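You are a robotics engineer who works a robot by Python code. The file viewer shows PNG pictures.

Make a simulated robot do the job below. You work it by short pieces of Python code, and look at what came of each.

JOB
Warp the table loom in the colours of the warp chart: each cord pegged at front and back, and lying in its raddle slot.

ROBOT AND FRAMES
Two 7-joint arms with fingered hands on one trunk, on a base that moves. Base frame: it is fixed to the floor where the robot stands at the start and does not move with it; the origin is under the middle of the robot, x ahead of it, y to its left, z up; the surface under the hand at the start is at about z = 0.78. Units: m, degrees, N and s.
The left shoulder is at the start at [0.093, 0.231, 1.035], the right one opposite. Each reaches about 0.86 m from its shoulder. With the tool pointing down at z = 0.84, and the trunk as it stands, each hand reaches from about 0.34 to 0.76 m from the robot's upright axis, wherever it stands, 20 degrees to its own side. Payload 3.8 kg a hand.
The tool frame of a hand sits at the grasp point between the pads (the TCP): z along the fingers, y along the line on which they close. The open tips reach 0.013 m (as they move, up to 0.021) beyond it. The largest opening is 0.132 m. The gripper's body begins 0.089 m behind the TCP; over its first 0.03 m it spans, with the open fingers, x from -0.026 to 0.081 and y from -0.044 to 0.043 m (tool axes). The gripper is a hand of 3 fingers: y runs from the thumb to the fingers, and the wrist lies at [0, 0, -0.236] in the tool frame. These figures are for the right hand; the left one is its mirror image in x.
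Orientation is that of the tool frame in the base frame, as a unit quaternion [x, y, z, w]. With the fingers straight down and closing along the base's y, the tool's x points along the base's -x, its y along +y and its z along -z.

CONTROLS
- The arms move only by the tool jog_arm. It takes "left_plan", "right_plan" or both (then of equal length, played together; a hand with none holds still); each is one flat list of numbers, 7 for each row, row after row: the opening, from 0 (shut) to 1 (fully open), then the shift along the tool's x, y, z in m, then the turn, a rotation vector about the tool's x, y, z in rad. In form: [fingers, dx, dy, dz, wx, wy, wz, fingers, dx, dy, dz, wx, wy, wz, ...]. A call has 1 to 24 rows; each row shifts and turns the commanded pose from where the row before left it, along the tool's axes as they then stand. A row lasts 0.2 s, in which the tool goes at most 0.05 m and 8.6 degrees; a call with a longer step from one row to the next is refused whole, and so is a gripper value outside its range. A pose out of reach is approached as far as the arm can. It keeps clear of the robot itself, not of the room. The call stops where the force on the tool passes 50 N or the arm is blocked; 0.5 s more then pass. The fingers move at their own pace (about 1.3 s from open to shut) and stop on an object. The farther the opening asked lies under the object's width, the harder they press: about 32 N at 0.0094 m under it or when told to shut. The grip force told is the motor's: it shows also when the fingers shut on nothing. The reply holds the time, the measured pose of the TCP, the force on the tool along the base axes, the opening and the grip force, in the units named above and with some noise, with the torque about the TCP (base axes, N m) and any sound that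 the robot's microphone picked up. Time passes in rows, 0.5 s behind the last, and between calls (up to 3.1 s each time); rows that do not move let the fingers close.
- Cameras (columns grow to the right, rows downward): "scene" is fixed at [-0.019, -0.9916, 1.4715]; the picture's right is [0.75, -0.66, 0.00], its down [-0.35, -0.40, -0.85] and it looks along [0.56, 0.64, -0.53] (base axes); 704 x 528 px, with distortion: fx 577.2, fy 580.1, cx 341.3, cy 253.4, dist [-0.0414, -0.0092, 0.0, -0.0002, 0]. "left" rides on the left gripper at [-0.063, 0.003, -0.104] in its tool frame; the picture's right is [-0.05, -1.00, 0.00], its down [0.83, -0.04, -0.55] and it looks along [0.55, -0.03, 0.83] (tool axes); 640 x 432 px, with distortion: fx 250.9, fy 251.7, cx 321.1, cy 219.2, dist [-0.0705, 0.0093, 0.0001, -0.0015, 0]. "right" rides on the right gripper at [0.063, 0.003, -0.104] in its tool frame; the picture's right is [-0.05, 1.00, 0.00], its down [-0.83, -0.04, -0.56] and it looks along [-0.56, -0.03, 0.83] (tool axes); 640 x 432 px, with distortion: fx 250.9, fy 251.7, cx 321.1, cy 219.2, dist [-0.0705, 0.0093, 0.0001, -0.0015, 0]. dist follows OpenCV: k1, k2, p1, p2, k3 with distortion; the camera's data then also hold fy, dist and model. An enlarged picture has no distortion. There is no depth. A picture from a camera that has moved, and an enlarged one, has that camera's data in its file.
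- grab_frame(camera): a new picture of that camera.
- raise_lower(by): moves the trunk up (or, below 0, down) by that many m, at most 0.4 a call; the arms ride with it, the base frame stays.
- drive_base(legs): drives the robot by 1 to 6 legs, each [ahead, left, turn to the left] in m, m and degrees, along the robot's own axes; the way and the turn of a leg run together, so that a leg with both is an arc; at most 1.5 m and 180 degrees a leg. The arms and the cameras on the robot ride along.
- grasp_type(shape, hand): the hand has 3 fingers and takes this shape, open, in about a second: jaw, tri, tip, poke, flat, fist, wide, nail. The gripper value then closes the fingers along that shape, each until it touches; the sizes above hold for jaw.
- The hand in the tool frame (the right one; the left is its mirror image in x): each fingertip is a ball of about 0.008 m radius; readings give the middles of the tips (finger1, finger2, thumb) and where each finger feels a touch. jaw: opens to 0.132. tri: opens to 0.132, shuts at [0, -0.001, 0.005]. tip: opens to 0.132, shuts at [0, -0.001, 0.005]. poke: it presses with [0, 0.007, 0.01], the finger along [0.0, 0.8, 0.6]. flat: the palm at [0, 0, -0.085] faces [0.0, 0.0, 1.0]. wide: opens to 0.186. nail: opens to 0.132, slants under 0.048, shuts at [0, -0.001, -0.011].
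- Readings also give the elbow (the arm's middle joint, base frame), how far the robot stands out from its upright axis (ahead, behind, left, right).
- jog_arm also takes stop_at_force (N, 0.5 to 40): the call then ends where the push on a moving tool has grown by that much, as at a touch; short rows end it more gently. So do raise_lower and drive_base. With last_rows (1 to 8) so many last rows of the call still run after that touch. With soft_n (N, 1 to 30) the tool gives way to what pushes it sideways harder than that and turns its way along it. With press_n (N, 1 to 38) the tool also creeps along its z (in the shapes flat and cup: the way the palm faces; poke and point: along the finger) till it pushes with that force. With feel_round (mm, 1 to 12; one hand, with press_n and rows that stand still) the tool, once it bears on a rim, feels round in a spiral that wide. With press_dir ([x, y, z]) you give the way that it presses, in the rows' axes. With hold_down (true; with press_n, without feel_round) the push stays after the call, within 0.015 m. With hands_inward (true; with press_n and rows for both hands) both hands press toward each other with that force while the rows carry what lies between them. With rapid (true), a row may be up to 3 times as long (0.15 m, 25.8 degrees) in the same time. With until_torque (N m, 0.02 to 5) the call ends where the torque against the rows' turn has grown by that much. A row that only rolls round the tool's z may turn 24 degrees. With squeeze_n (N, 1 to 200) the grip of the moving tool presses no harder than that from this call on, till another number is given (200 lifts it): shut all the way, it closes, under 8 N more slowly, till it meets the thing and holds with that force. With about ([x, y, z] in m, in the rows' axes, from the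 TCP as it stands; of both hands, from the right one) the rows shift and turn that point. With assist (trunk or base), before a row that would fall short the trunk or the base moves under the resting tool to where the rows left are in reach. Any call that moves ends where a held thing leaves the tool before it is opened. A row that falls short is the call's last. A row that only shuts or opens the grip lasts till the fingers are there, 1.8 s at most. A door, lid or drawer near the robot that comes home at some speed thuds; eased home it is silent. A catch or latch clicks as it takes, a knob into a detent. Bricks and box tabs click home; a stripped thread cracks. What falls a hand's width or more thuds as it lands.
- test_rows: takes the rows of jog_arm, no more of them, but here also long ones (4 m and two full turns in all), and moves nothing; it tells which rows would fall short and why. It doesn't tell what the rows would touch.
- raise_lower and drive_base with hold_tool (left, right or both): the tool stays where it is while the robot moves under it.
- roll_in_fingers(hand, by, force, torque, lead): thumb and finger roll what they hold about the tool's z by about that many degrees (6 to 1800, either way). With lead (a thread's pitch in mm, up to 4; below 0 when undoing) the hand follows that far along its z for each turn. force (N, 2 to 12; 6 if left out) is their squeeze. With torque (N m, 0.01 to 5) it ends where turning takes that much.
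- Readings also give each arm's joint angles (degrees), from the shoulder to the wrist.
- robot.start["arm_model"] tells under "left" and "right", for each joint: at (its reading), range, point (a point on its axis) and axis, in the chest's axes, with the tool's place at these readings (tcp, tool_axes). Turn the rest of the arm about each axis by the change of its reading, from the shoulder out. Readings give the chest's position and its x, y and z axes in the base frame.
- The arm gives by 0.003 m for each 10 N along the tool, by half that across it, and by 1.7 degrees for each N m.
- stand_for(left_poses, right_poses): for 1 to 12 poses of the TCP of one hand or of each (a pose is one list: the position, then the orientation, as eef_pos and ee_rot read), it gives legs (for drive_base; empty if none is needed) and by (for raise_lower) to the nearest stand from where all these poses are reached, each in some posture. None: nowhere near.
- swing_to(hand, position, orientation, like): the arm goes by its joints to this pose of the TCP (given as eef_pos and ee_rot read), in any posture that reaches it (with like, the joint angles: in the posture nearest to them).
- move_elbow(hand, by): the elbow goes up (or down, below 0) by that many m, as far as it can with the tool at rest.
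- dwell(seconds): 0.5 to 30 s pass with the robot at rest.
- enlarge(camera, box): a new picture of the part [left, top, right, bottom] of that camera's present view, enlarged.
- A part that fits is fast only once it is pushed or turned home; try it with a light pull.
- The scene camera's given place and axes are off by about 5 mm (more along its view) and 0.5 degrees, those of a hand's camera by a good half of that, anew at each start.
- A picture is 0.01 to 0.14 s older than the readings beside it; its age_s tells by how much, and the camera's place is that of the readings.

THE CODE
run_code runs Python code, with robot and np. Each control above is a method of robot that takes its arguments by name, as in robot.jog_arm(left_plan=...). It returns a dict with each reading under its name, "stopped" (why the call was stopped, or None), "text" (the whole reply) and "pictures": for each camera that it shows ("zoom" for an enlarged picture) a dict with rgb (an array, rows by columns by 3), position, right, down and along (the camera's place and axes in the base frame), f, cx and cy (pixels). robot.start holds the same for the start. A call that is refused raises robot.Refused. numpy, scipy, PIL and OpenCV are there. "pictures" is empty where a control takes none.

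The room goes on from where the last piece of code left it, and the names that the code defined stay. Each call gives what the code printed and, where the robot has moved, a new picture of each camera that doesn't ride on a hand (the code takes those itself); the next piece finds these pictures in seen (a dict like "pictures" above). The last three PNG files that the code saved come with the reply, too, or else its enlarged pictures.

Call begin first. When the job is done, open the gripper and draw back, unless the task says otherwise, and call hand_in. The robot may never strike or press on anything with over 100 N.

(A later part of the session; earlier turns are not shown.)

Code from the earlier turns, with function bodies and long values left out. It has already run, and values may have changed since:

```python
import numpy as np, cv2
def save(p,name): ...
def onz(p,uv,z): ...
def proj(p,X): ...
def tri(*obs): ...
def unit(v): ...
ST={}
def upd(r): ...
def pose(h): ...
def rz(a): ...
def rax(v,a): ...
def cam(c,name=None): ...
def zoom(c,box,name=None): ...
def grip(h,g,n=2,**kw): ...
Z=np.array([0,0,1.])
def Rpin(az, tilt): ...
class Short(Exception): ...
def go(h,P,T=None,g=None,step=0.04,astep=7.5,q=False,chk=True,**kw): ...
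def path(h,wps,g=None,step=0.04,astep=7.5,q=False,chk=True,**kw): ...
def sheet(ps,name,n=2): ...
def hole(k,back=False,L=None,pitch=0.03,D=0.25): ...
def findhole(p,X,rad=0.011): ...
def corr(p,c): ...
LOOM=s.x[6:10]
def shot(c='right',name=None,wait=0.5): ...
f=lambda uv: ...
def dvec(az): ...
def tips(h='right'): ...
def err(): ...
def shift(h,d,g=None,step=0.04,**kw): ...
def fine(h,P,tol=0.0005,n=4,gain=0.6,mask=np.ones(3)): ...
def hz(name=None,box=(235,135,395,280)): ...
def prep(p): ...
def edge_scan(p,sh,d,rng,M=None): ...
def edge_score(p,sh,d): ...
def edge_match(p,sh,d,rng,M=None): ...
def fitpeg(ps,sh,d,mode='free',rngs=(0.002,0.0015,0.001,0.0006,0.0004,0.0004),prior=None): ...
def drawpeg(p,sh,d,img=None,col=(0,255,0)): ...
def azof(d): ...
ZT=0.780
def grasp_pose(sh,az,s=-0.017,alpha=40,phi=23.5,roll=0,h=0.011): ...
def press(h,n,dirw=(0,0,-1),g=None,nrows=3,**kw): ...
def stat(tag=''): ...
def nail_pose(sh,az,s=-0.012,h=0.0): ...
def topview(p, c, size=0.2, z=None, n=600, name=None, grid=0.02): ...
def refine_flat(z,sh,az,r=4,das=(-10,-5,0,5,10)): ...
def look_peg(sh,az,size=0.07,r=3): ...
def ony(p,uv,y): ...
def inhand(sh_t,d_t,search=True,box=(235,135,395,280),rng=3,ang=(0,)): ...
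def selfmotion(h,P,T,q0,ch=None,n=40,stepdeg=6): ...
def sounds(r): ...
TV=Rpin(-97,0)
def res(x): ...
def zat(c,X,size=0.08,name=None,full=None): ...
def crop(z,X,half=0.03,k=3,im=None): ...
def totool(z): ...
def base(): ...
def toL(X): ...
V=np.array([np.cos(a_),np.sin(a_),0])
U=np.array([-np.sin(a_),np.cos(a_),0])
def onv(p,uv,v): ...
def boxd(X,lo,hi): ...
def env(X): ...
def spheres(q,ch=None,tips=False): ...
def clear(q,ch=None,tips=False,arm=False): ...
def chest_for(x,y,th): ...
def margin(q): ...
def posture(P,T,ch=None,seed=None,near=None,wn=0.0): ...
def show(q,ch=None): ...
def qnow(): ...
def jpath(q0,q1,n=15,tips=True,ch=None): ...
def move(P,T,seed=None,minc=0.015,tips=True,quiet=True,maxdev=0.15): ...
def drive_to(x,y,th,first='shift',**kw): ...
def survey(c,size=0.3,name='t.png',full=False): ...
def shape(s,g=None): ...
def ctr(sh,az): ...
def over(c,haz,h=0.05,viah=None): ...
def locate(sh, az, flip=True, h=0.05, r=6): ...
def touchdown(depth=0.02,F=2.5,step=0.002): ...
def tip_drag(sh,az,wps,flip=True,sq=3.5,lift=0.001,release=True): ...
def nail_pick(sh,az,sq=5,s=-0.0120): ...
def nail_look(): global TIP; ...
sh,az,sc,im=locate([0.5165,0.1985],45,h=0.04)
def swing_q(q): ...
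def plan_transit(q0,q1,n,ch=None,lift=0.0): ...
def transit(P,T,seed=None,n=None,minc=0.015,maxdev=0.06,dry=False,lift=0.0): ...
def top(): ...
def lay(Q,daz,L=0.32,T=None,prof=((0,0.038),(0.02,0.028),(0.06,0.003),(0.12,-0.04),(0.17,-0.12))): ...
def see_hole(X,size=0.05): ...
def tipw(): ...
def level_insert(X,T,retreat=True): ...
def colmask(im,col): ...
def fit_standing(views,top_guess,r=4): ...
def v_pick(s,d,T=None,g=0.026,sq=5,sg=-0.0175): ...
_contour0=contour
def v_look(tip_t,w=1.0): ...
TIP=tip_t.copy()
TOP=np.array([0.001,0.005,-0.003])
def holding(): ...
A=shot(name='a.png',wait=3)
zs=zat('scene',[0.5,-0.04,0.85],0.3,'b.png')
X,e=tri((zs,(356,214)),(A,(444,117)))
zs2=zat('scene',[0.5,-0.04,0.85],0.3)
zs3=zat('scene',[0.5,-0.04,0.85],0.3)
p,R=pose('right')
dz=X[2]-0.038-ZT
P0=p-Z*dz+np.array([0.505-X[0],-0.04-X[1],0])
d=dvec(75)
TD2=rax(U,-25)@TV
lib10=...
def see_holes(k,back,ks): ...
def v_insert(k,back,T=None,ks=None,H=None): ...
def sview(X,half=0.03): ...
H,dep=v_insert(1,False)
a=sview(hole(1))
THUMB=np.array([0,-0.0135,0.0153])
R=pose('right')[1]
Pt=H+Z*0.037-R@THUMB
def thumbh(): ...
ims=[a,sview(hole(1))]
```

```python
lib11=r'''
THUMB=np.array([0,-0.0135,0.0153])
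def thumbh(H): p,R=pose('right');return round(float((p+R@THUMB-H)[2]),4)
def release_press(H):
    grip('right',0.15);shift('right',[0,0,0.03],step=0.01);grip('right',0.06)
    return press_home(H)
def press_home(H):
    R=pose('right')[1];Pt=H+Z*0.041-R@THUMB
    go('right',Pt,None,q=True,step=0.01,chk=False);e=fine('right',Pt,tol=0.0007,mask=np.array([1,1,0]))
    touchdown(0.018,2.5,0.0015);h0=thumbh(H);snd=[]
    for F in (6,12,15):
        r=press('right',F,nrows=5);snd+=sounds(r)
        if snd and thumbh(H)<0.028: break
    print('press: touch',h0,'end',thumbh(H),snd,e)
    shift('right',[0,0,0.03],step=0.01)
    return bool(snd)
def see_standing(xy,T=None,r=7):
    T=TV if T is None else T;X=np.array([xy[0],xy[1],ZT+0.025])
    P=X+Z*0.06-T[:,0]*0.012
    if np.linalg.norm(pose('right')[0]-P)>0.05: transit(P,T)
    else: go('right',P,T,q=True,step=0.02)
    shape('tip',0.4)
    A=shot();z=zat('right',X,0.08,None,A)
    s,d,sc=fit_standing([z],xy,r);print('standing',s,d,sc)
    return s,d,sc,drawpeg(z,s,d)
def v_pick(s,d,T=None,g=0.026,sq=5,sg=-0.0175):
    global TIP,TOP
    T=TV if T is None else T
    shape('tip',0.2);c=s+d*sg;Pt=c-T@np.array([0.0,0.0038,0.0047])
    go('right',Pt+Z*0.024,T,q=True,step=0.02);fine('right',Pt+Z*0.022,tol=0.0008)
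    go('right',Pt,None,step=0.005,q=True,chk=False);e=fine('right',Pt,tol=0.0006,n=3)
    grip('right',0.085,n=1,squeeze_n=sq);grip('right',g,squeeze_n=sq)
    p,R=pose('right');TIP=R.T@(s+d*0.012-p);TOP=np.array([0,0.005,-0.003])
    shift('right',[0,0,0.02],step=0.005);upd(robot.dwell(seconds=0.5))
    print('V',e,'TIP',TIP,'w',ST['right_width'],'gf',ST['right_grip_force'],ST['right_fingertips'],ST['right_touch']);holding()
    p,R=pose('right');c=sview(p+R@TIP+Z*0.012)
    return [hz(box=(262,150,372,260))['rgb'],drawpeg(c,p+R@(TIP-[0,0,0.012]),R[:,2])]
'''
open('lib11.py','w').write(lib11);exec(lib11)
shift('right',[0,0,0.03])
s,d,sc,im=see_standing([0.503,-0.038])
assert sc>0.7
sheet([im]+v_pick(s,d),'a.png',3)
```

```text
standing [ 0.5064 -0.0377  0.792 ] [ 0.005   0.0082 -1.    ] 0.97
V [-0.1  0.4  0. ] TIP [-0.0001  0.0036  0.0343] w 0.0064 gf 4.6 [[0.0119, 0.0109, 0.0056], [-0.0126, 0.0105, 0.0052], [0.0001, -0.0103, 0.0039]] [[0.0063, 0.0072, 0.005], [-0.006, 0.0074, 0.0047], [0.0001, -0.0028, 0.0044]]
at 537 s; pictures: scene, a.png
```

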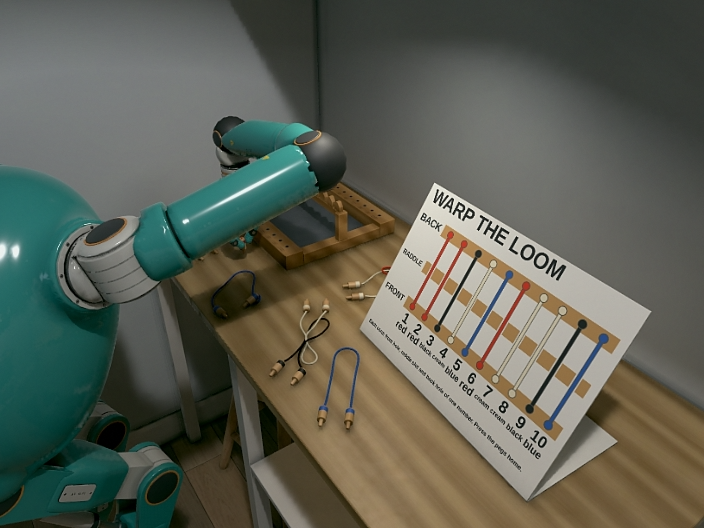

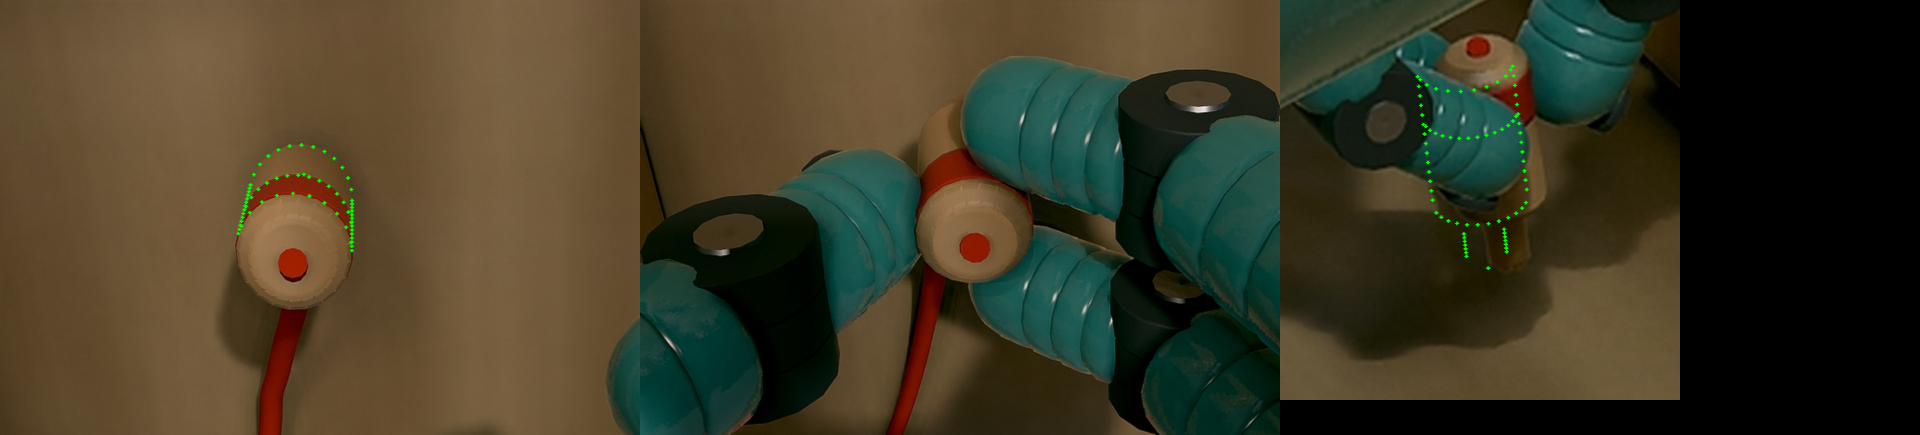

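```python
lib12=r'''
def contour(p,sh,d,M=None):
    X,Tn=_contour0(p,sh,d,M)
    if p.get('above'):
        w=np.array(p['position'])-sh;wp=w-d*(w@d);D=np.linalg.norm(wp)
        e2=wp/D;e1=np.cross(d,e2);a=np.radians(np.linspace(95,265,26))[:,None]
        X=np.vstack([X,sh+d*-0.0235+0.007*(e2*np.cos(a)+e1*np.sin(a))]);Tn=np.vstack([Tn,-e2*np.sin(a)+e1*np.cos(a)])
    return X,Tn
def v_look(tipz=0.0345):
    global TIP,DT
    z=hz(box=(262,150,372,260));z['above']=True;p,R=z['tool']
    ch,teal=prep(z);b=cv2.GaussianBlur(z['rgb'].astype(np.float32),(0,0),1.2)
    tl=((b[...,1]>b[...,0]*1.2+2)&(b[...,1]>b[...,2]*0.85)).astype(np.uint8)
    f1=np.array(ST['right_fingertips'][0]);m=np.zeros_like(tl)
    for t in np.linspace(0,1,6):
        X=p+R@(f1+t*np.array([0,0.018,-0.014]));uv=proj(z,X);cv2.circle(m,(int(uv[0]),int(uv[1])),int(0.0098/((X-z['position'])@z['along'])*z['f']),1,-1)
    z['_g']=(ch,cv2.dilate(m&cv2.morphologyEx(tl,cv2.MORPH_CLOSE,np.ones((9,9),np.uint8)),np.ones((9,9),np.uint8)))
    cand=[]
    for dy in np.arange(-1,7.1,0.6):
        for dx in np.arange(-2.5,2.6,0.6):
            for ty in (-0.16,-0.08,0,0.08):
                d=unit([0,ty,1]);s=np.array([dx*1e-3,dy*1e-3,tipz-0.0355])+d*0.0235
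                cand.append((edge_score(z,p+R@s,R@d),s,d))
    cand.sort(key=lambda c:-c[0]);res=[]
    def pr(s,d):
        g=R.T@(s-d*0.0175-p);return np.array([(g[2]-(tipz-0.0295))*1000*0.4,g[0]*1000*0.3,(R.T@d)[0]*3])
    for c in cand[:4]:
        s,d,sc=fitpeg([z],p+R@c[1],R@c[2],rngs=(0.0008,0.0006,0.0005,0.0004,0.0003),prior=pr);res.append((sc,s,d))
    sc,s,d=max(res,key=lambda r:r[0]);st,DT=R.T@(s-p),R.T@d
    print('V fit d',DT,sc,'tip',st+DT*0.012,'grip pt',st-DT*0.0175)
    return st,DT,sc,drawpeg(z,s,d)
'''
open('lib12.py','w').write(lib12);exec(lib12)
st,dt,sc,im=v_look();ims=[im]
for a_ in (-97,-170):
    go('right',[0.50,-0.05,0.845],Rpin(a_,0),q=True,step=0.02);upd(robot.dwell(seconds=0.5));p,R=pose('right')
    c=sview(p-Z*0.022);ims.append(drawpeg(c,p+R@st,R@dt))
sheet(ims,'a.png',3)
```

```text
V fit d [-0.0115 -0.0279  0.9995] 0.72 tip [0.0015 0.0021 0.0305] grip pt [0.0019 0.0029 0.001 ]
at 541 s; pictures: scene, a.png
```

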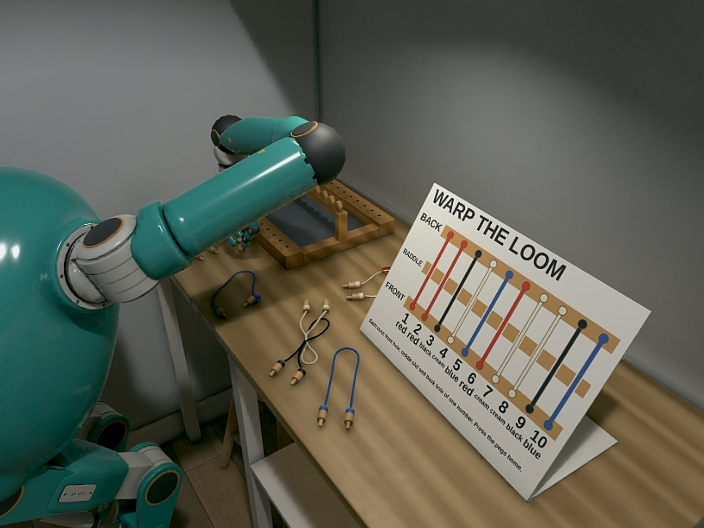

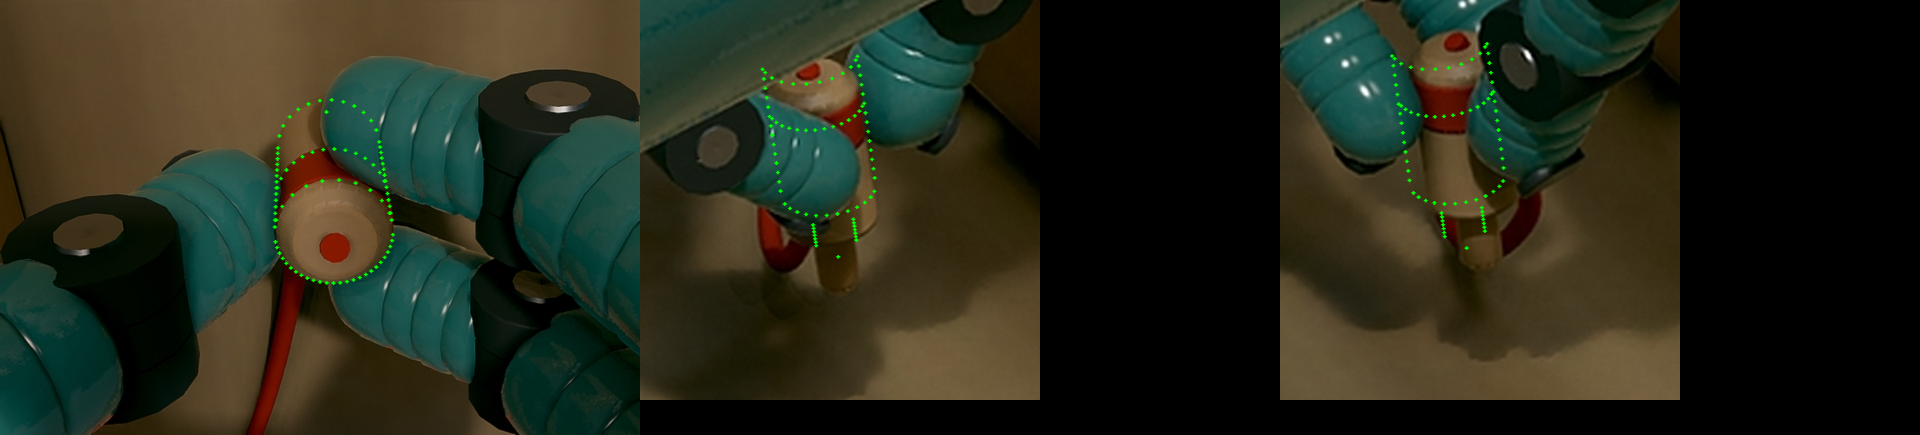

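```python
lib12=lib12.replace("*1000*0.4,","*1000*4,");open('lib12.py','w').write(lib12);exec(lib12)
st,dt,sc,im=v_look(0.0343);TIP=st+dt*0.012
go('right',[0.51,-0.03,0.89],TV,step=0.02,q=True);holding()
TC=rax(U,-20)@TV
transit(hole(1)+V*-0.03+Z*0.19,TC);holding();print(show(qnow()))
A=shot(name='a.png');zat('scene',hole(1)+Z*0.08,0.4,'b.png');
ch=chest_for(0.19,-0.04,30);p,R=pose('right');print(show(posture(p,R,ch),ch))
```

```text
V fit d [ 0.006  -0.0236  0.9997] 0.73 tip [-0.0006  0.0012  0.0343] grip pt [-0.0007  0.0019  0.0048]
[153  22 -85  61 -80  96  87] m17 elbow [ 0.44 -0.11  1.18] arm (0.104, 'fore', 'leftwall') all (0.052, 'hand5', 'leftwall')
[155  44 -82 102 -70 102 126] m12 elbow [ 0.63 -0.09  1.21] arm (0.083, 'upper', 'shelf') all (0.05, 'hand5', 'leftwall')
at 546 s; pictures: scene, a.png, b.png
```

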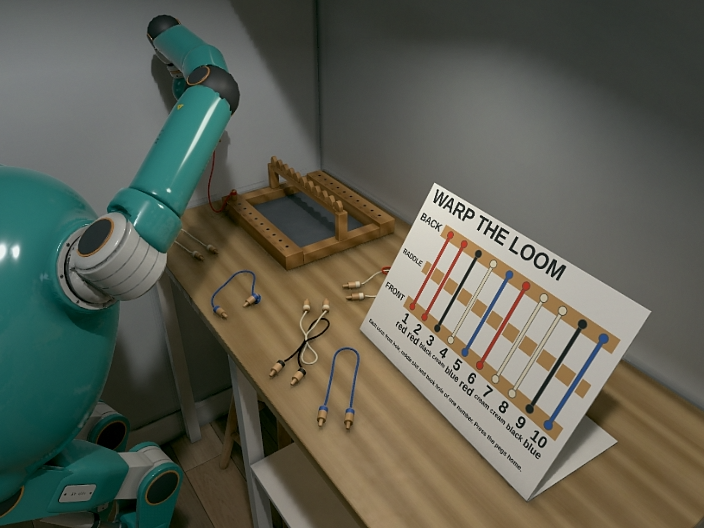

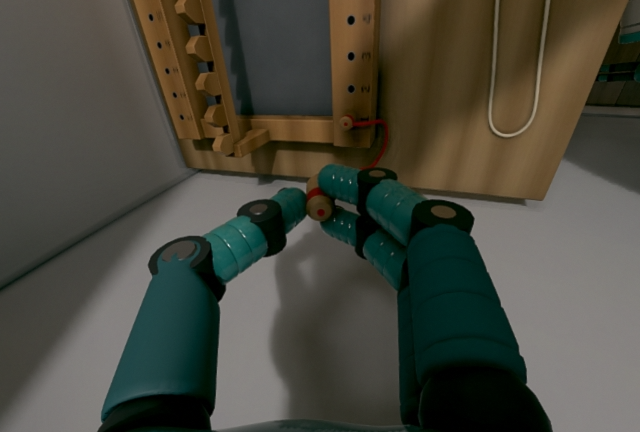

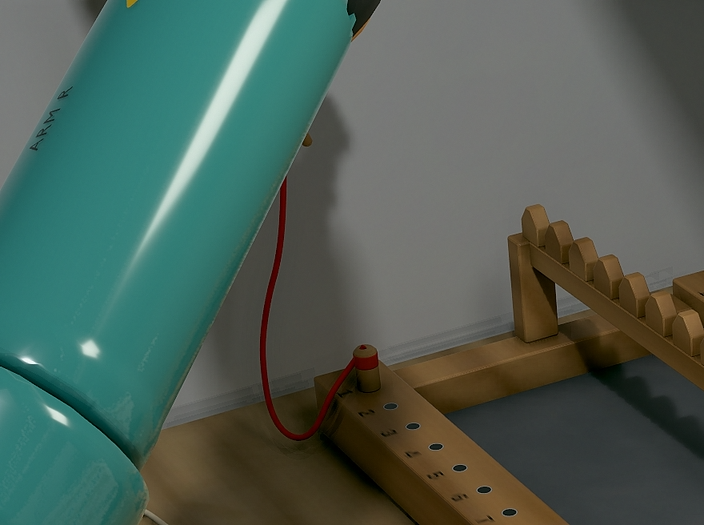

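```python
for st_ in ((0.09,-0.045,20),(0.14,-0.045,27),(0.185,-0.045,30)):
    drive_to(*st_,first='turn',hold_tool='right');holding();print(pose('right')[0],show(qnow()),ST['stands out'])
    if clear(qnow())[0]<0.03: break
```

```text
base [0.0916, -0.0478, 19.5] chest z 1.0101
[0.5811 0.1663 1.0087] [152  34 -85  79 -78  99 102] m16 elbow [ 0.51 -0.12  1.19] arm (0.1, 'fore', 'leftwall') all (0.048, 'hand5', 'leftwall') [0.576, 0.287, 0.304, 0.296]
DRIVE STOP stopped in leg 2: the robot was blocked (the scanner: something stands in the base's way); the commanded pose is now the measured one
Traceback (most recent call last):
  File "code85", line 3, in <module>
    drive_to(*st_,first='turn',hold_tool='right');holding();print(pose('right')[0],show(qnow()),ST['stands out'])
    ~~~~~~~~^^^^^^^^^^^^^^^^^^^^^^^^^^^^^^^^^^^^^
Short: stopped in leg 2: the robot was blocked (the scanner: something stands in the base's way); the commanded pose is now the measured one
at 556 s; pictures: scene
```

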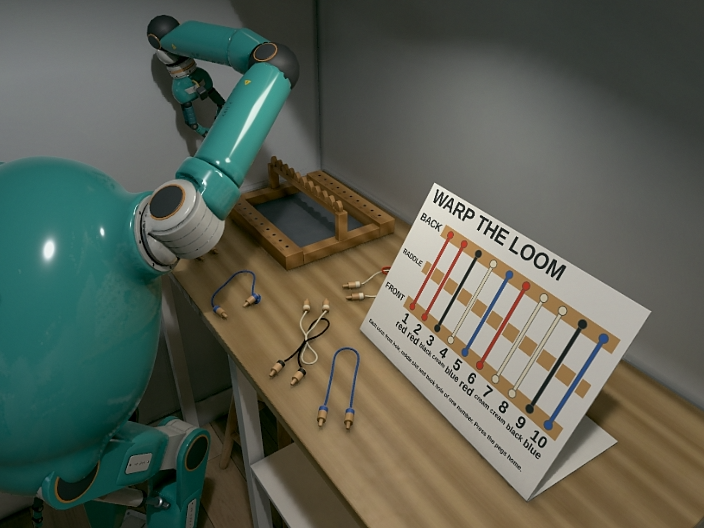

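```python
print(ST['text'])
a=cam('left','a.png');zoom('scene',[0,330,330,528],'b.png');
```

```text
time_s: 555.5
left_eef_pos: [0.0064, 0.1792, 0.1466]
left_ee_rot: [0.556, 0.831, 0.019, 0.013]
left_contact_force: [-0.2, 0.7, 0.5]
left_wrist_torque: [-0.01, 0.01, 0.01]
left_width: 0.1319
left_grip_force: 0.0
left_shape: jaw
left_fingertips: [[-0.0121, 0.0742, 0.0053], [0.0121, 0.0746, 0.005], [-0.0004, -0.0746, 0.0041]]
left_joint angles: [15.4, 1.8, 1.4, 19.1, -36.3, 0.7, 35.1]
left_elbow: [0.0145, 0.182, 0.6822]
right_eef_pos: [0.5824, 0.1667, 1.01]
right_ee_rot: [-0.652, 0.738, -0.132, 0.114]
right_contact_force: [-0.4, -0.5, 0.7]
right_wrist_torque: [0.03, -0.01, -0.01]
right_width: 0.0063
right_grip_force: 5.0
right_shape: tip
right_fingertips: [[0.0119, 0.0109, 0.0056], [-0.0126, 0.0105, 0.0052], [0.0001, -0.0103, 0.0039]]
right_touch: [[0.0062, 0.0068, 0.0047], [-0.0076, 0.0068, 0.0049], [0.0001, -0.0025, 0.0043]]
right_joint angles: [152.4, 43.7, -84.9, 91.8, -75.8, 100.9, 112.5]
right_elbow: [0.5682, -0.1109, 1.2009]
trunk travel left (down, up): [-0.31, 0.172]
robot x, y, heading: [0.1164, -0.0438, 27.0]
stands out: [0.549, 0.287, 0.304, 0.321]
chest position: [0.1667, -0.019, 1.0111]
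chest axes: [[0.756, 0.3858, -0.5287], [-0.4546, 0.8907, 0.0], [0.4709, 0.2403, 0.8488]]
stops so far: 1
stopped in leg 2: the robot was blocked (the scanner: something stands in the base's way); the commanded pose is now the measured one
at 556 s; pictures: a.png, b.png
```

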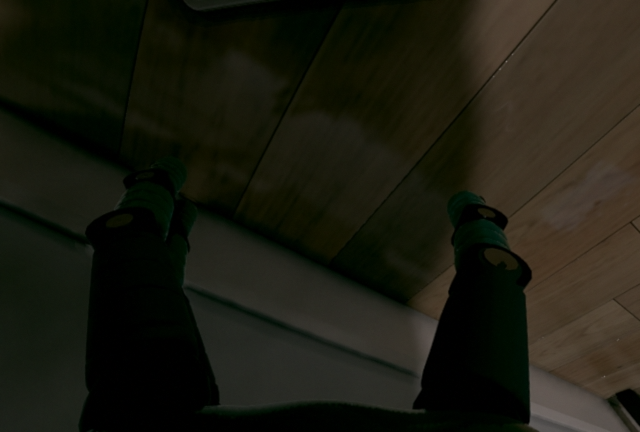

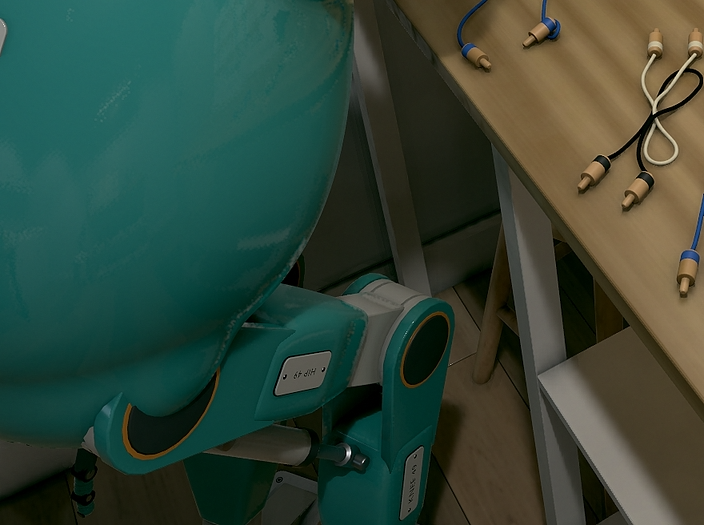

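```python
p,R=pose('right')
for st_ in ((0.11,-0.04,45),(0.11,-0.04,55),(0.10,-0.02,55)):
    ch=chest_for(*st_);print(st_)
    print('  now',show(posture(p,R,ch),ch))
    for k in (1,5,10): print('  back',k,show(posture(hole(k,True)+Z*0.025,TV,ch),ch))
    print('  hi',show(posture(hole(1,True)+Z*0.19,TC,ch),ch))
drive_to(0.105,-0.04,41,first='shift',hold_tool='right');holding();print(show(qnow()))
drive_to(0.105,-0.04,55,first='turn',hold_tool='right');holding();print(pose('right')[0],show(qnow()),ST['stands out'])
```

```text
(0.11, -0.04, 45)
  now [157  69 -93 110 -72 103 121] m12 elbow [ 0.61 -0.1   1.21] arm (0.091, 'fore', 'shelf') all (0.049, 'hand5', 'leftwall')
  back 1 [ 130   70 -106   54  -66   84   60] m30 elbow [ 0.66 -0.09  1.1 ] arm (0.065, 'fore', 'backwall') all (0.012, 'hand10', 'backwall')
  back 5 [ 129   93 -101   77  -73   85   62] m30 elbow [ 0.65 -0.21  1.1 ] arm (0.066, 'fore', 'backwall') all (0.013, 'hand10', 'backwall')
  back 10 [ 98 115 -74  90 -72  84  51] m31 elbow [ 0.59 -0.32  1.1 ] arm (0.074, 'fore', 'backwall') all (0.016, 'hand10', 'backwall')
  hi [ 148   74 -103   66  -85   94   71] m20 elbow [ 0.64 -0.11  1.17] arm (0.092, 'fore', 'shelf') all (0.031, 'hand10', 'backwall')
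(0.11, -0.04, 55)
  now [160  83 -95 119 -71 108 126] m7 elbow [ 0.64 -0.09  1.19] arm (0.094, 'fore', 'leftwall') all (0.049, 'hand5', 'leftwall')
  back 1 [ 132   89 -109   67  -69   83   63] m31 elbow [ 0.67 -0.1   1.1 ] arm (0.063, 'fore', 'backwall') all (0.012, 'hand10', 'backwall')
  back 5 [118 110 -91  85 -75  86  62] m29 elbow [ 0.65 -0.21  1.09] arm (0.066, 'fore', 'backwall') all (0.013, 'hand10', 'backwall')
  back 10 [ 98 131 -84  93 -67  78  46] m16 elbow [ 0.58 -0.3   1.13] arm (0.077, 'fore', 'backwall') all (0.016, 'hand10', 'backwall')
  hi [ 150   92 -102   77  -91   99   73] m15 elbow [ 0.66 -0.12  1.15] arm (0.095, 'fore', 'shelf') all (0.031, 'hand10', 'backwall')
(0.1, -0.02, 55)
  now [ 164   87 -100  121  -71  107  124] m6 elbow [ 0.63 -0.09  1.19] arm (0.095, 'fore', 'leftwall') all (0.049, 'hand5', 'leftwall')
  back 1 [ 127   92 -102   67  -71   85   61] m29 elbow [ 0.66 -0.09  1.1 ] arm (0.064, 'fore', 'backwall') all (0.012, 'hand10', 'backwall')
  back 5 [117 112 -91  83 -74  86  58] m29 elbow [ 0.64 -0.2   1.09] arm (0.068, 'fore', 'backwall') all (0.013, 'hand10', 'backwall')
  back 10 [ 98 131 -86  89 -66  78  41] m15 elbow [ 0.57 -0.28  1.13] arm (0.079, 'fore', 'backwall') all (0.016, 'hand10', 'backwall')
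  hi [ 154   94 -107   77  -91   98   71] m15 elbow [ 0.65 -0.11  1.15] arm (0.095, 'fore', 'shelf') all (0.031, 'hand10', 'backwall')
base [0.1067, -0.0401, 40.8] chest z 1.0111
[152  64 -87 106 -74 104 120] m10 elbow [ 0.61 -0.1   1.2 ] arm (0.098, 'fore', 'shelf') all (0.052, 'hand5', 'leftwall')
base [0.1095, -0.0383, 55.2] chest z 1.0113
[0.5826 0.1662 1.0083] [154  84 -88 119 -72 110 126] m5 elbow [ 0.64 -0.08  1.18] arm (0.094, 'fore', 'leftwall') all (0.049, 'hand5', 'leftwall') [0.469, 0.287, 0.303, 0.529]
at 561 s; pictures: scene
```

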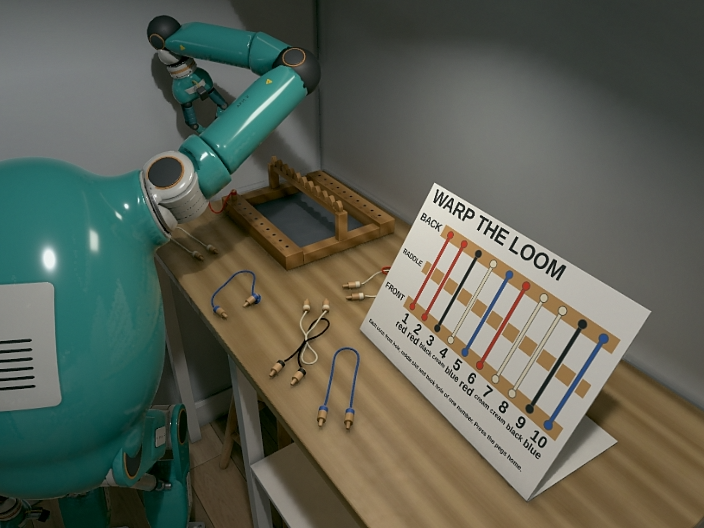

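```python
def carry(k,du=0.0):
    f=hole(k)+U*du;f[2]=0
    for v,z,t in ((0.06,1.02,22),(0.15,1.02,22),(0.21,1.0,18),(0.24,0.96,10),(0.245,0.92,0)):
        T=rax(U,-t)@TV;go('right',f+V*v+Z*z,T,step=0.012,astep=4,q=True,stop_at_force=None) if False else go('right',f+V*v+Z*z,T,step=0.012,astep=4,q=True)
        holding();c=clear(qnow())
        if c[0]<0.008: print(show(qnow()));raise Short('clearance')
    print(show(qnow()))
carry(1)
A=shot(name='a.png');zat('scene',hole(1)+V*0.15+Z*0.05,0.35,'b.png');
```

```text
[131  88 -93  61 -76  98  62] m17 elbow [ 0.67 -0.09  1.11] arm (0.066, 'fore', 'backwall') all (0.015, 'hand10', 'backwall')
at 570 s; pictures: scene, a.png, b.png
```

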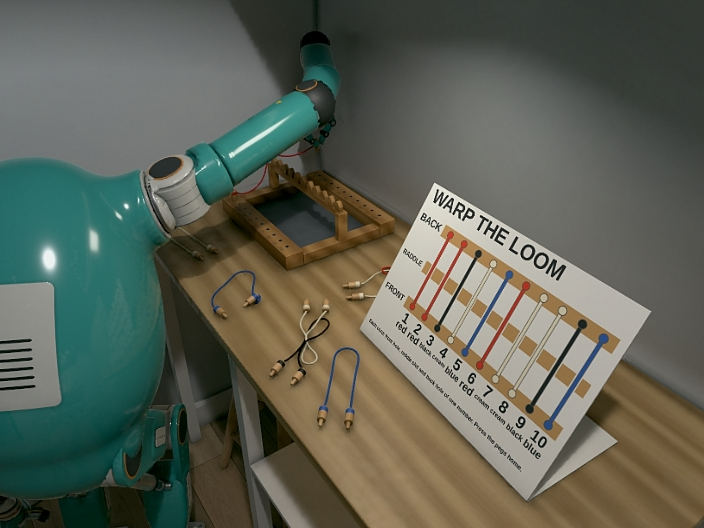

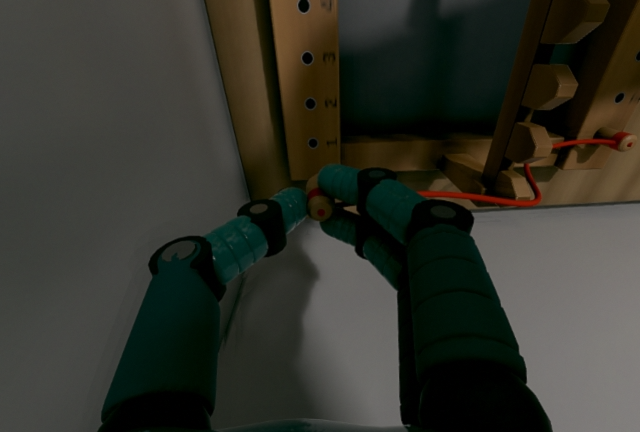

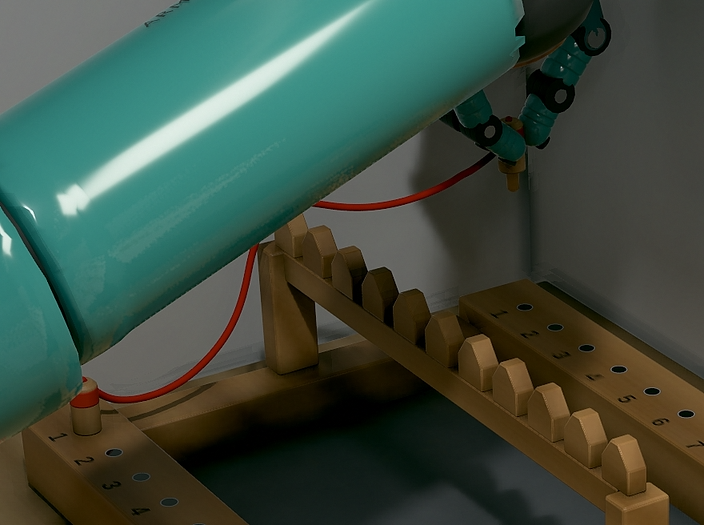

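```python
def slot(k,z=0.875): X=hole(k)+V*0.125;X[2]=z;return X
def bright(im,g=0.7): return np.clip(255*(im/255.)**g,0,255).astype(np.uint8)
def slotview(k,size=0.16):
    A=shot();z=zat('right',slot(k,0.885),size,None,A);im=bright(z['rgb'])
    for j in (k-1,k,k+1):
        if 1<=j<=10:
            uv=proj(z,slot(j,0.905));cv2.putText(im,str(j),(int(uv[0]),int(uv[1])+5),0,0.6,(0,255,0),2)
    return im
save(slotview(1),'a.png')
```

```text
at 571 s; pictures: scene, a.png
```

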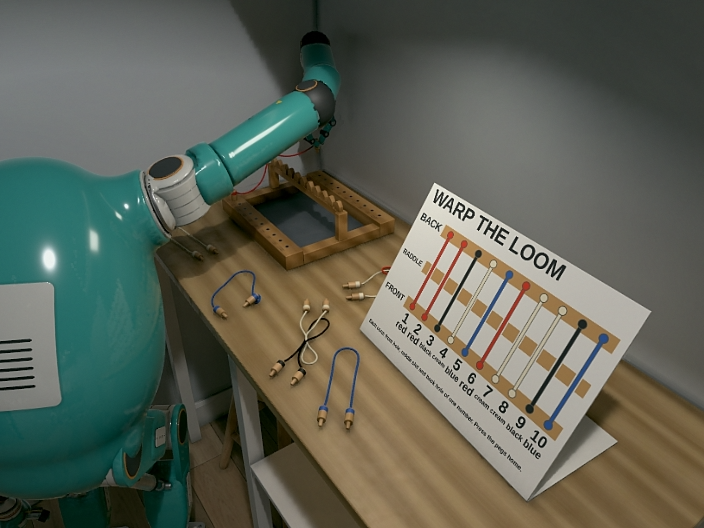

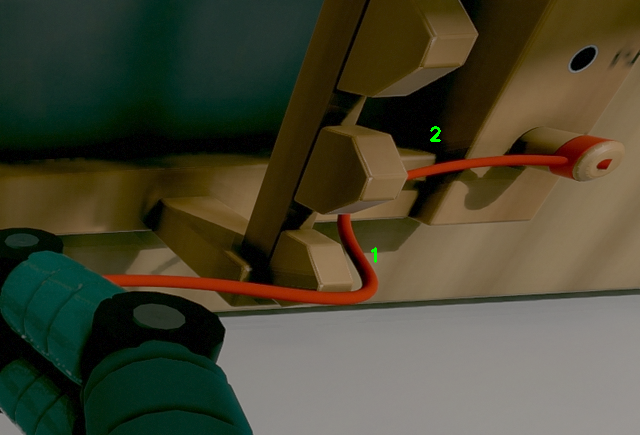

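```python
def lp(k,v,z,du=0.0): X=hole(k)+V*v+U*du;X[2]=z;return X
go('right',lp(1,0.245,1.0,-0.012),rax(U,-15)@TV,step=0.01,astep=4,q=True);holding();a=slotview(1,0.2)
go('right',lp(1,0.25,1.018,-0.014),rax(U,-20)@TV,step=0.006,astep=4,q=True);holding();b=slotview(1,0.2);print(show(qnow()),ST['right_contact_force'])
sheet([a,b],'a.png');zat('scene',hole(1)+V*0.15+Z*0.08,0.35,'b.png');
```

```text
[145  93 -93  77 -94 103  72] m11 elbow [ 0.66 -0.13  1.14] arm (0.09, 'fore', 'shelf') all (0.033, 'hand10', 'backwall') [0.9, 0.3, -0.1]
at 575 s; pictures: scene, a.png, b.png
```

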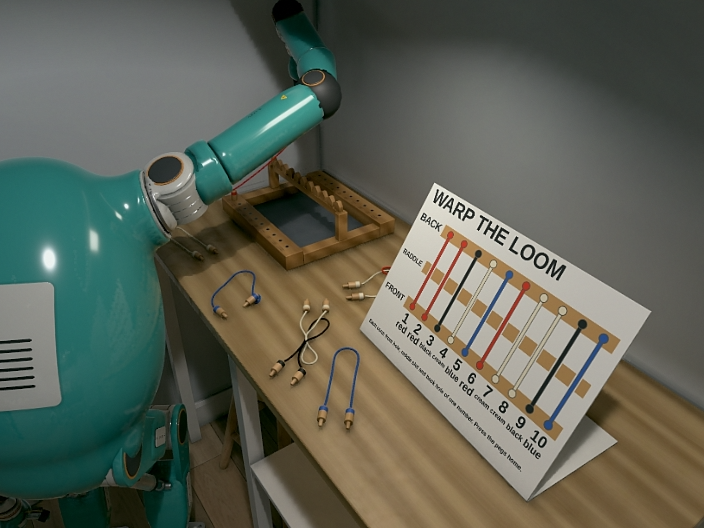

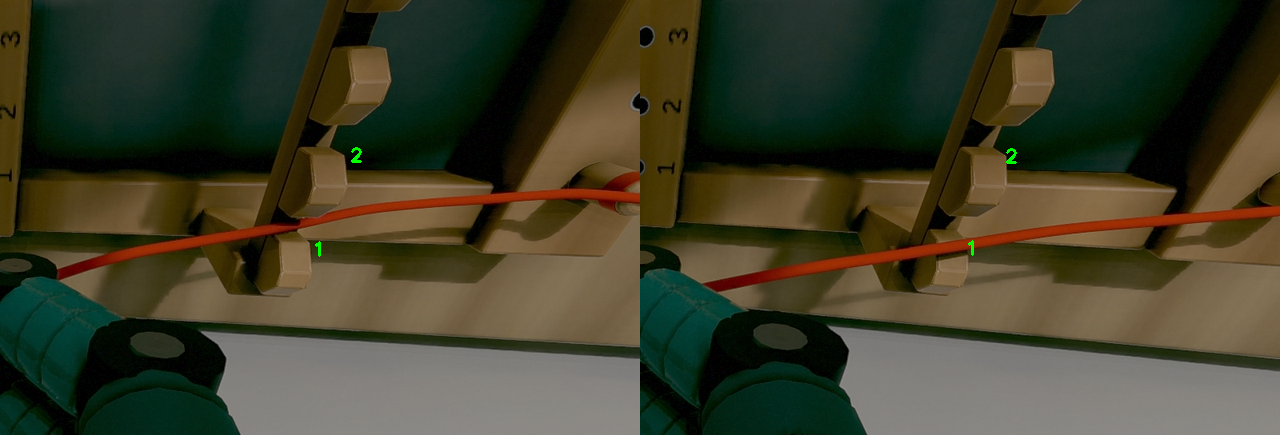

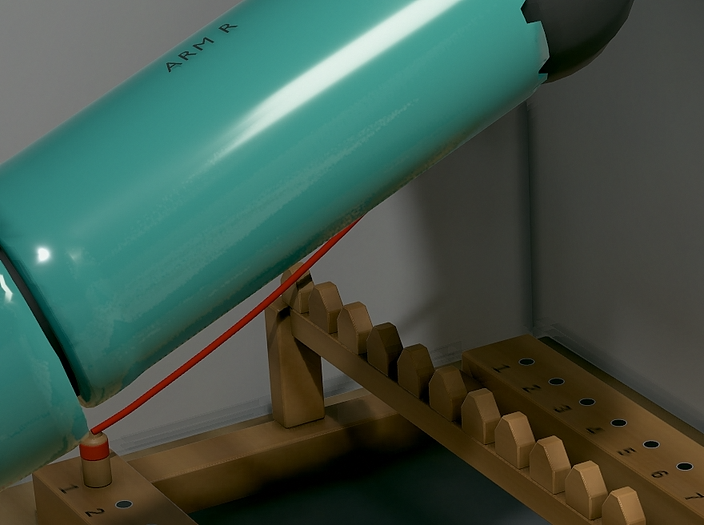

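```python
for v,z,t,du in ((0.25,0.995,15,-0.012),(0.25,0.96,8,-0.01),(0.248,0.92,0,-0.005)):
    go('right',lp(1,v,z,du),rax(U,-t)@TV,step=0.006,astep=3,q=True);holding()
a=slotview(1,0.2);st,dt,sc,im=v_look(0.0343);sheet([a,im],'a.png');print(show(qnow()))
```

```text
V fit d [-0.0123 -0.1539  0.988 ] 0.66 tip [-0.0025 -0.0035  0.0339] grip pt [-0.0021  0.001   0.0048]
[132  90 -96  62 -74  96  63] m18 elbow [ 0.67 -0.1   1.11] arm (0.065, 'fore', 'backwall') all (0.014, 'hand10', 'backwall')
at 580 s; pictures: scene, a.png
```

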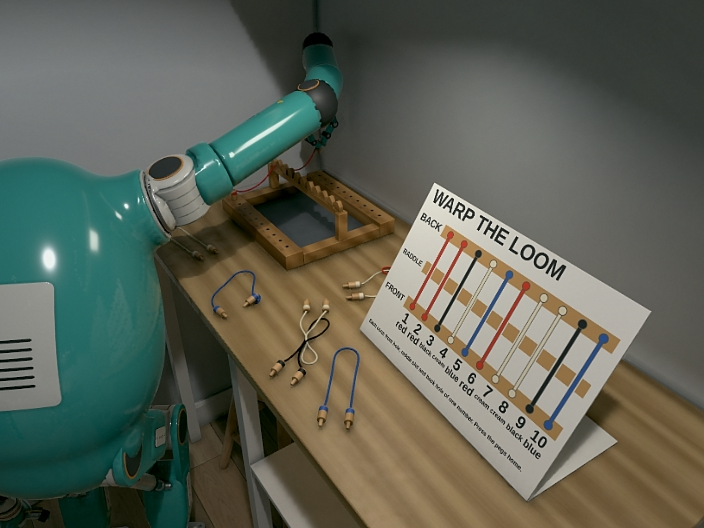

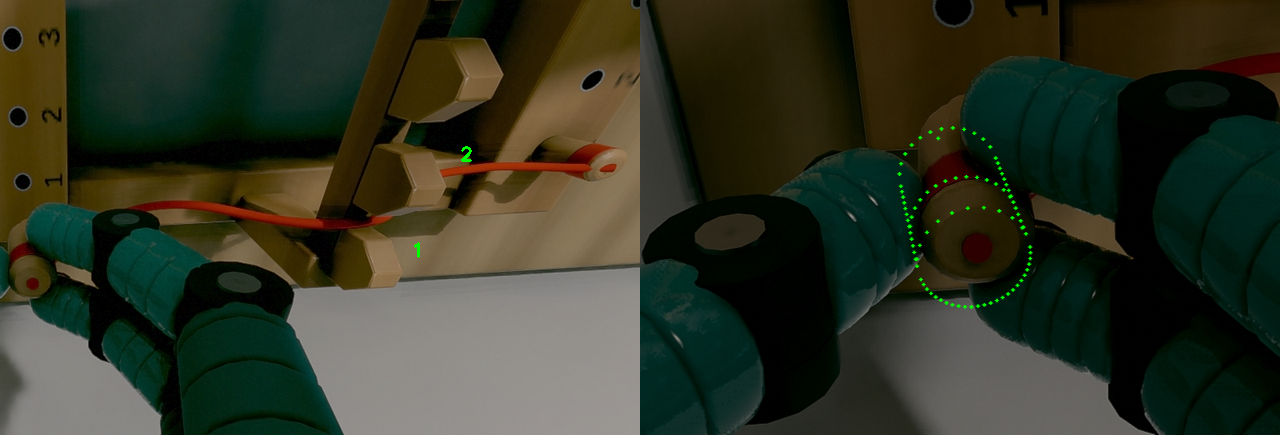

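```python
print(TIP)
H,dep=v_insert(1,True)
sheet([bright(hz(box=(235,100,395,280))['rgb']),bright(sview(hole(1,True))['rgb'])],'a.png')
```

```text
[-0.0006  0.0012  0.0343]
hole offsets [[0.3, 0.9, -0.2], [0.2, 0.5, -0.2]]
align [0.4 0.  0.4] first touch depth 0.0068 xy [0.4 1.2] [0.5, 0.5, 1.2]
at 588 s; pictures: scene, a.png
```

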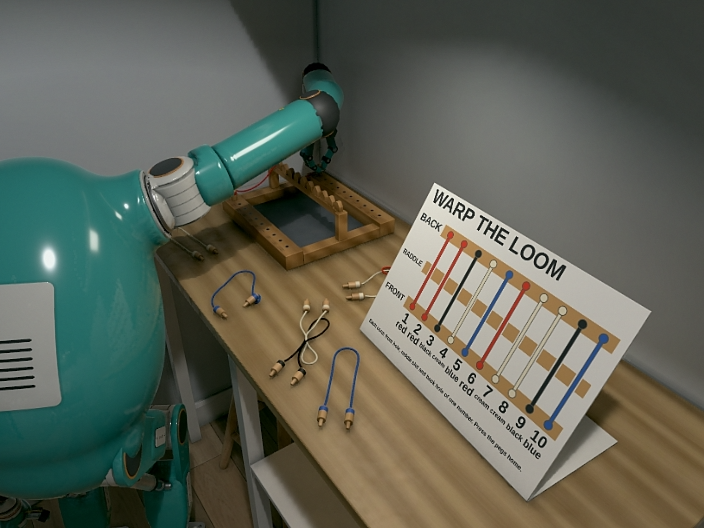

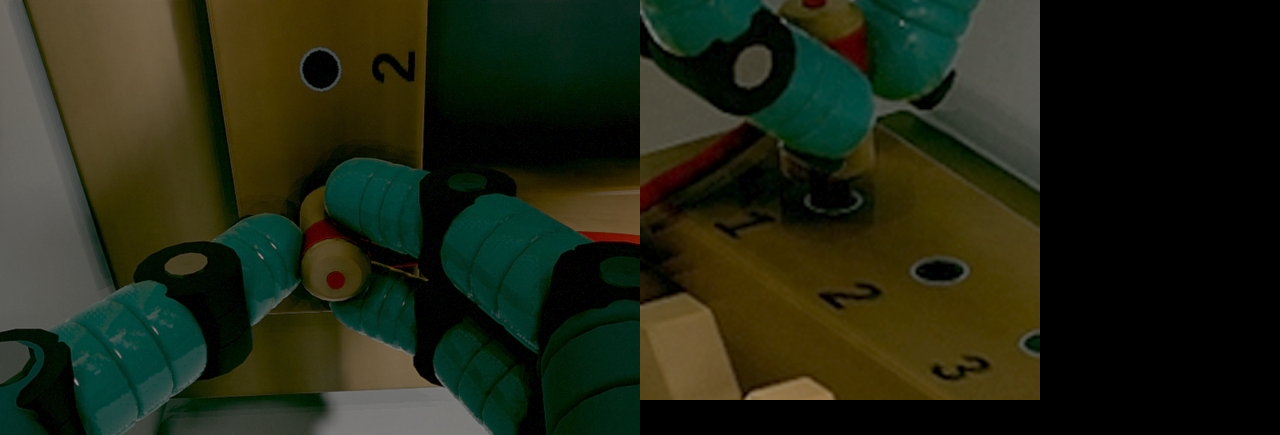

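```python
print(release_press(H))
go('right',lp(1,0.2,0.96,-0.02),rax(U,-10)@TV,step=0.02,q=True)
a=slotview(1,0.3);b=bright(zat('scene',hole(1)+V*0.13+Z*0.03,0.35)['rgb']);sheet([a,b],'a.png')
```

```text
press: touch 0.0331 end 0.0258 ['heard: snap'] [-0.4 -0.2 -1.9]
True
at 603 s; pictures: scene, a.png
```

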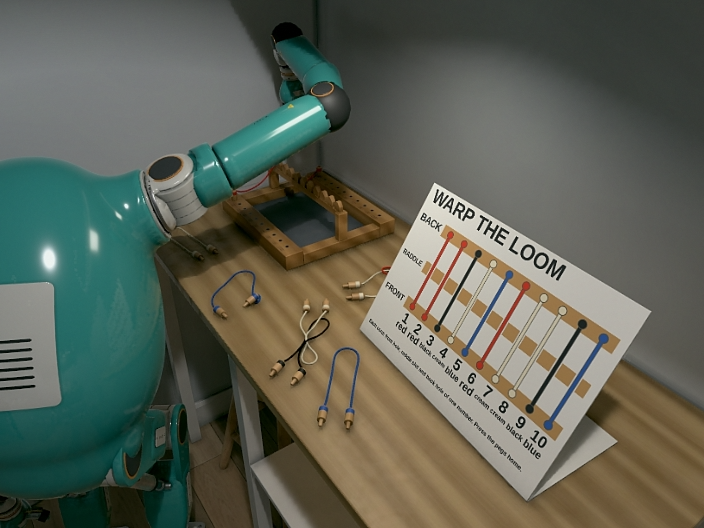

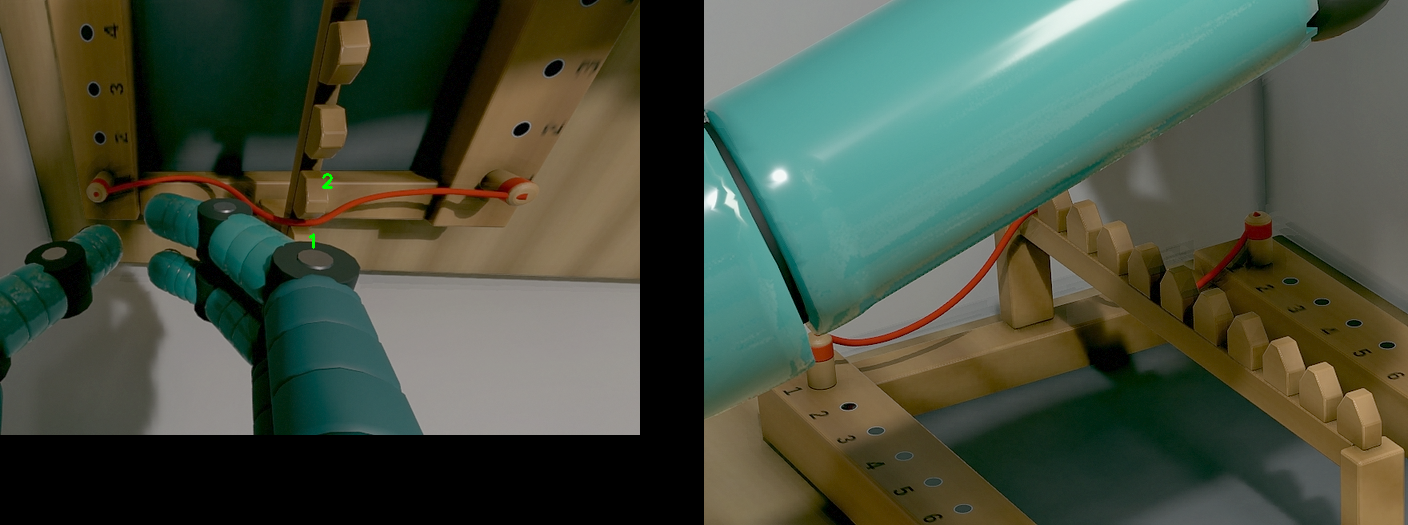

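```python
SA=(0.08,-0.04,14);SB=(0.105,-0.04,50)
def back_to_front():
    transit([0.66,0.03,1.0],rax(U,-20)@TV)
    drive_to(0.10,-0.04,32,first='turn',hold_tool='right');drive_to(*SA,first='shift',hold_tool='right');print(show(qnow()))
back_to_front()
shape('tip',0.35)
transit([0.473,0.04,0.9],Rpin(-90,0))
sh,az,sc,im=locate([0.473,0.029],-90,flip=False);save(im,'a.png')
assert sc>0.6
tip_drag(sh,az,[(0.478,0.01,-85),(0.485,-0.02,-90)],flip=False)
go('right',[0.48,-0.03,0.86],Rpin(-90,20),g=0.7,q=True)
z=survey([0.48,-0.02],0.22,full=True)
```

```text
Traceback (most recent call last):
  File "code94", line 6, in <module>
    back_to_front()
    ~~~~~~~~~~~~~^^
  File "code94", line 4, in back_to_front
    transit([0.66,0.03,1.0],rax(U,-20)@TV)
    ~~~~~~~^^^^^^^^^^^^^^^^^^^^^^^^^^^^^^^
Short: no posture for [0.66, 0.03, 1.0]
at 603 s; pictures: none, as the robot has not moved
```

```python
def back_to_front():
    transit([0.70,0.08,0.97],rax(U,-15)@TV)
    drive_to(0.10,-0.04,36,first='turn',hold_tool='right')
    transit([0.60,0.05,0.96],rax(U,-10)@TV)
    drive_to(*SA,first='shift',hold_tool='right');print(show(qnow()))
back_to_front()
shape('tip',0.35)
transit([0.473,0.04,0.9],Rpin(-90,0))
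sh,az,sc,im=locate([0.473,0.029],-90,flip=False);save(im,'a.png')
assert sc>0.6
tip_drag(sh,az,[(0.478,0.01,-85),(0.485,-0.02,-90)],flip=False)
go('right',[0.48,-0.03,0.86],Rpin(-90,20),g=0.7,q=True)
z=survey([0.48,-0.02],0.22,full=True)
```

```text
posture differs [143.5 107.2 -87.  116.5 -81.3 106.4  99.7] [ 158.  107. -103.  116.  -82.  106.  100.]
base [0.1013, -0.0424, 35.7] chest z 1.0122
base [0.0706, -0.0362, 13.9] chest z 1.0108
[144  50 -84  92 -74  94  94] m21 elbow [ 0.52 -0.24  1.16] arm (0.128, 'fore', 'shelf') all (0.116, 'hand10', 'raddle')
peg [0.4736 0.0299] -87.3 0.96
pinch p [0.4728 0.04   0.7944] F [-0.7, 0.3, 1.5] w 0.0074 gf 3.3 tipz [0.0072 0.0078 0.0104] touch [[0.01, 0.0069, 0.0074], [-0.0115, 0.0067, 0.007], [0.0, -0.006, 0.0056]] 
dragged p [ 0.4861 -0.0186  0.7969] F [-0.6, 0.2, -0.4] w 0.0073 gf 3.3 tipz [0.0097 0.0103 0.0129] touch [[0.0093, 0.007, 0.0074], [-0.0109, 0.0072, 0.0074], [-0.0008, -0.0062, 0.0067]]
at 632 s; pictures: scene, a.png, t.png
```

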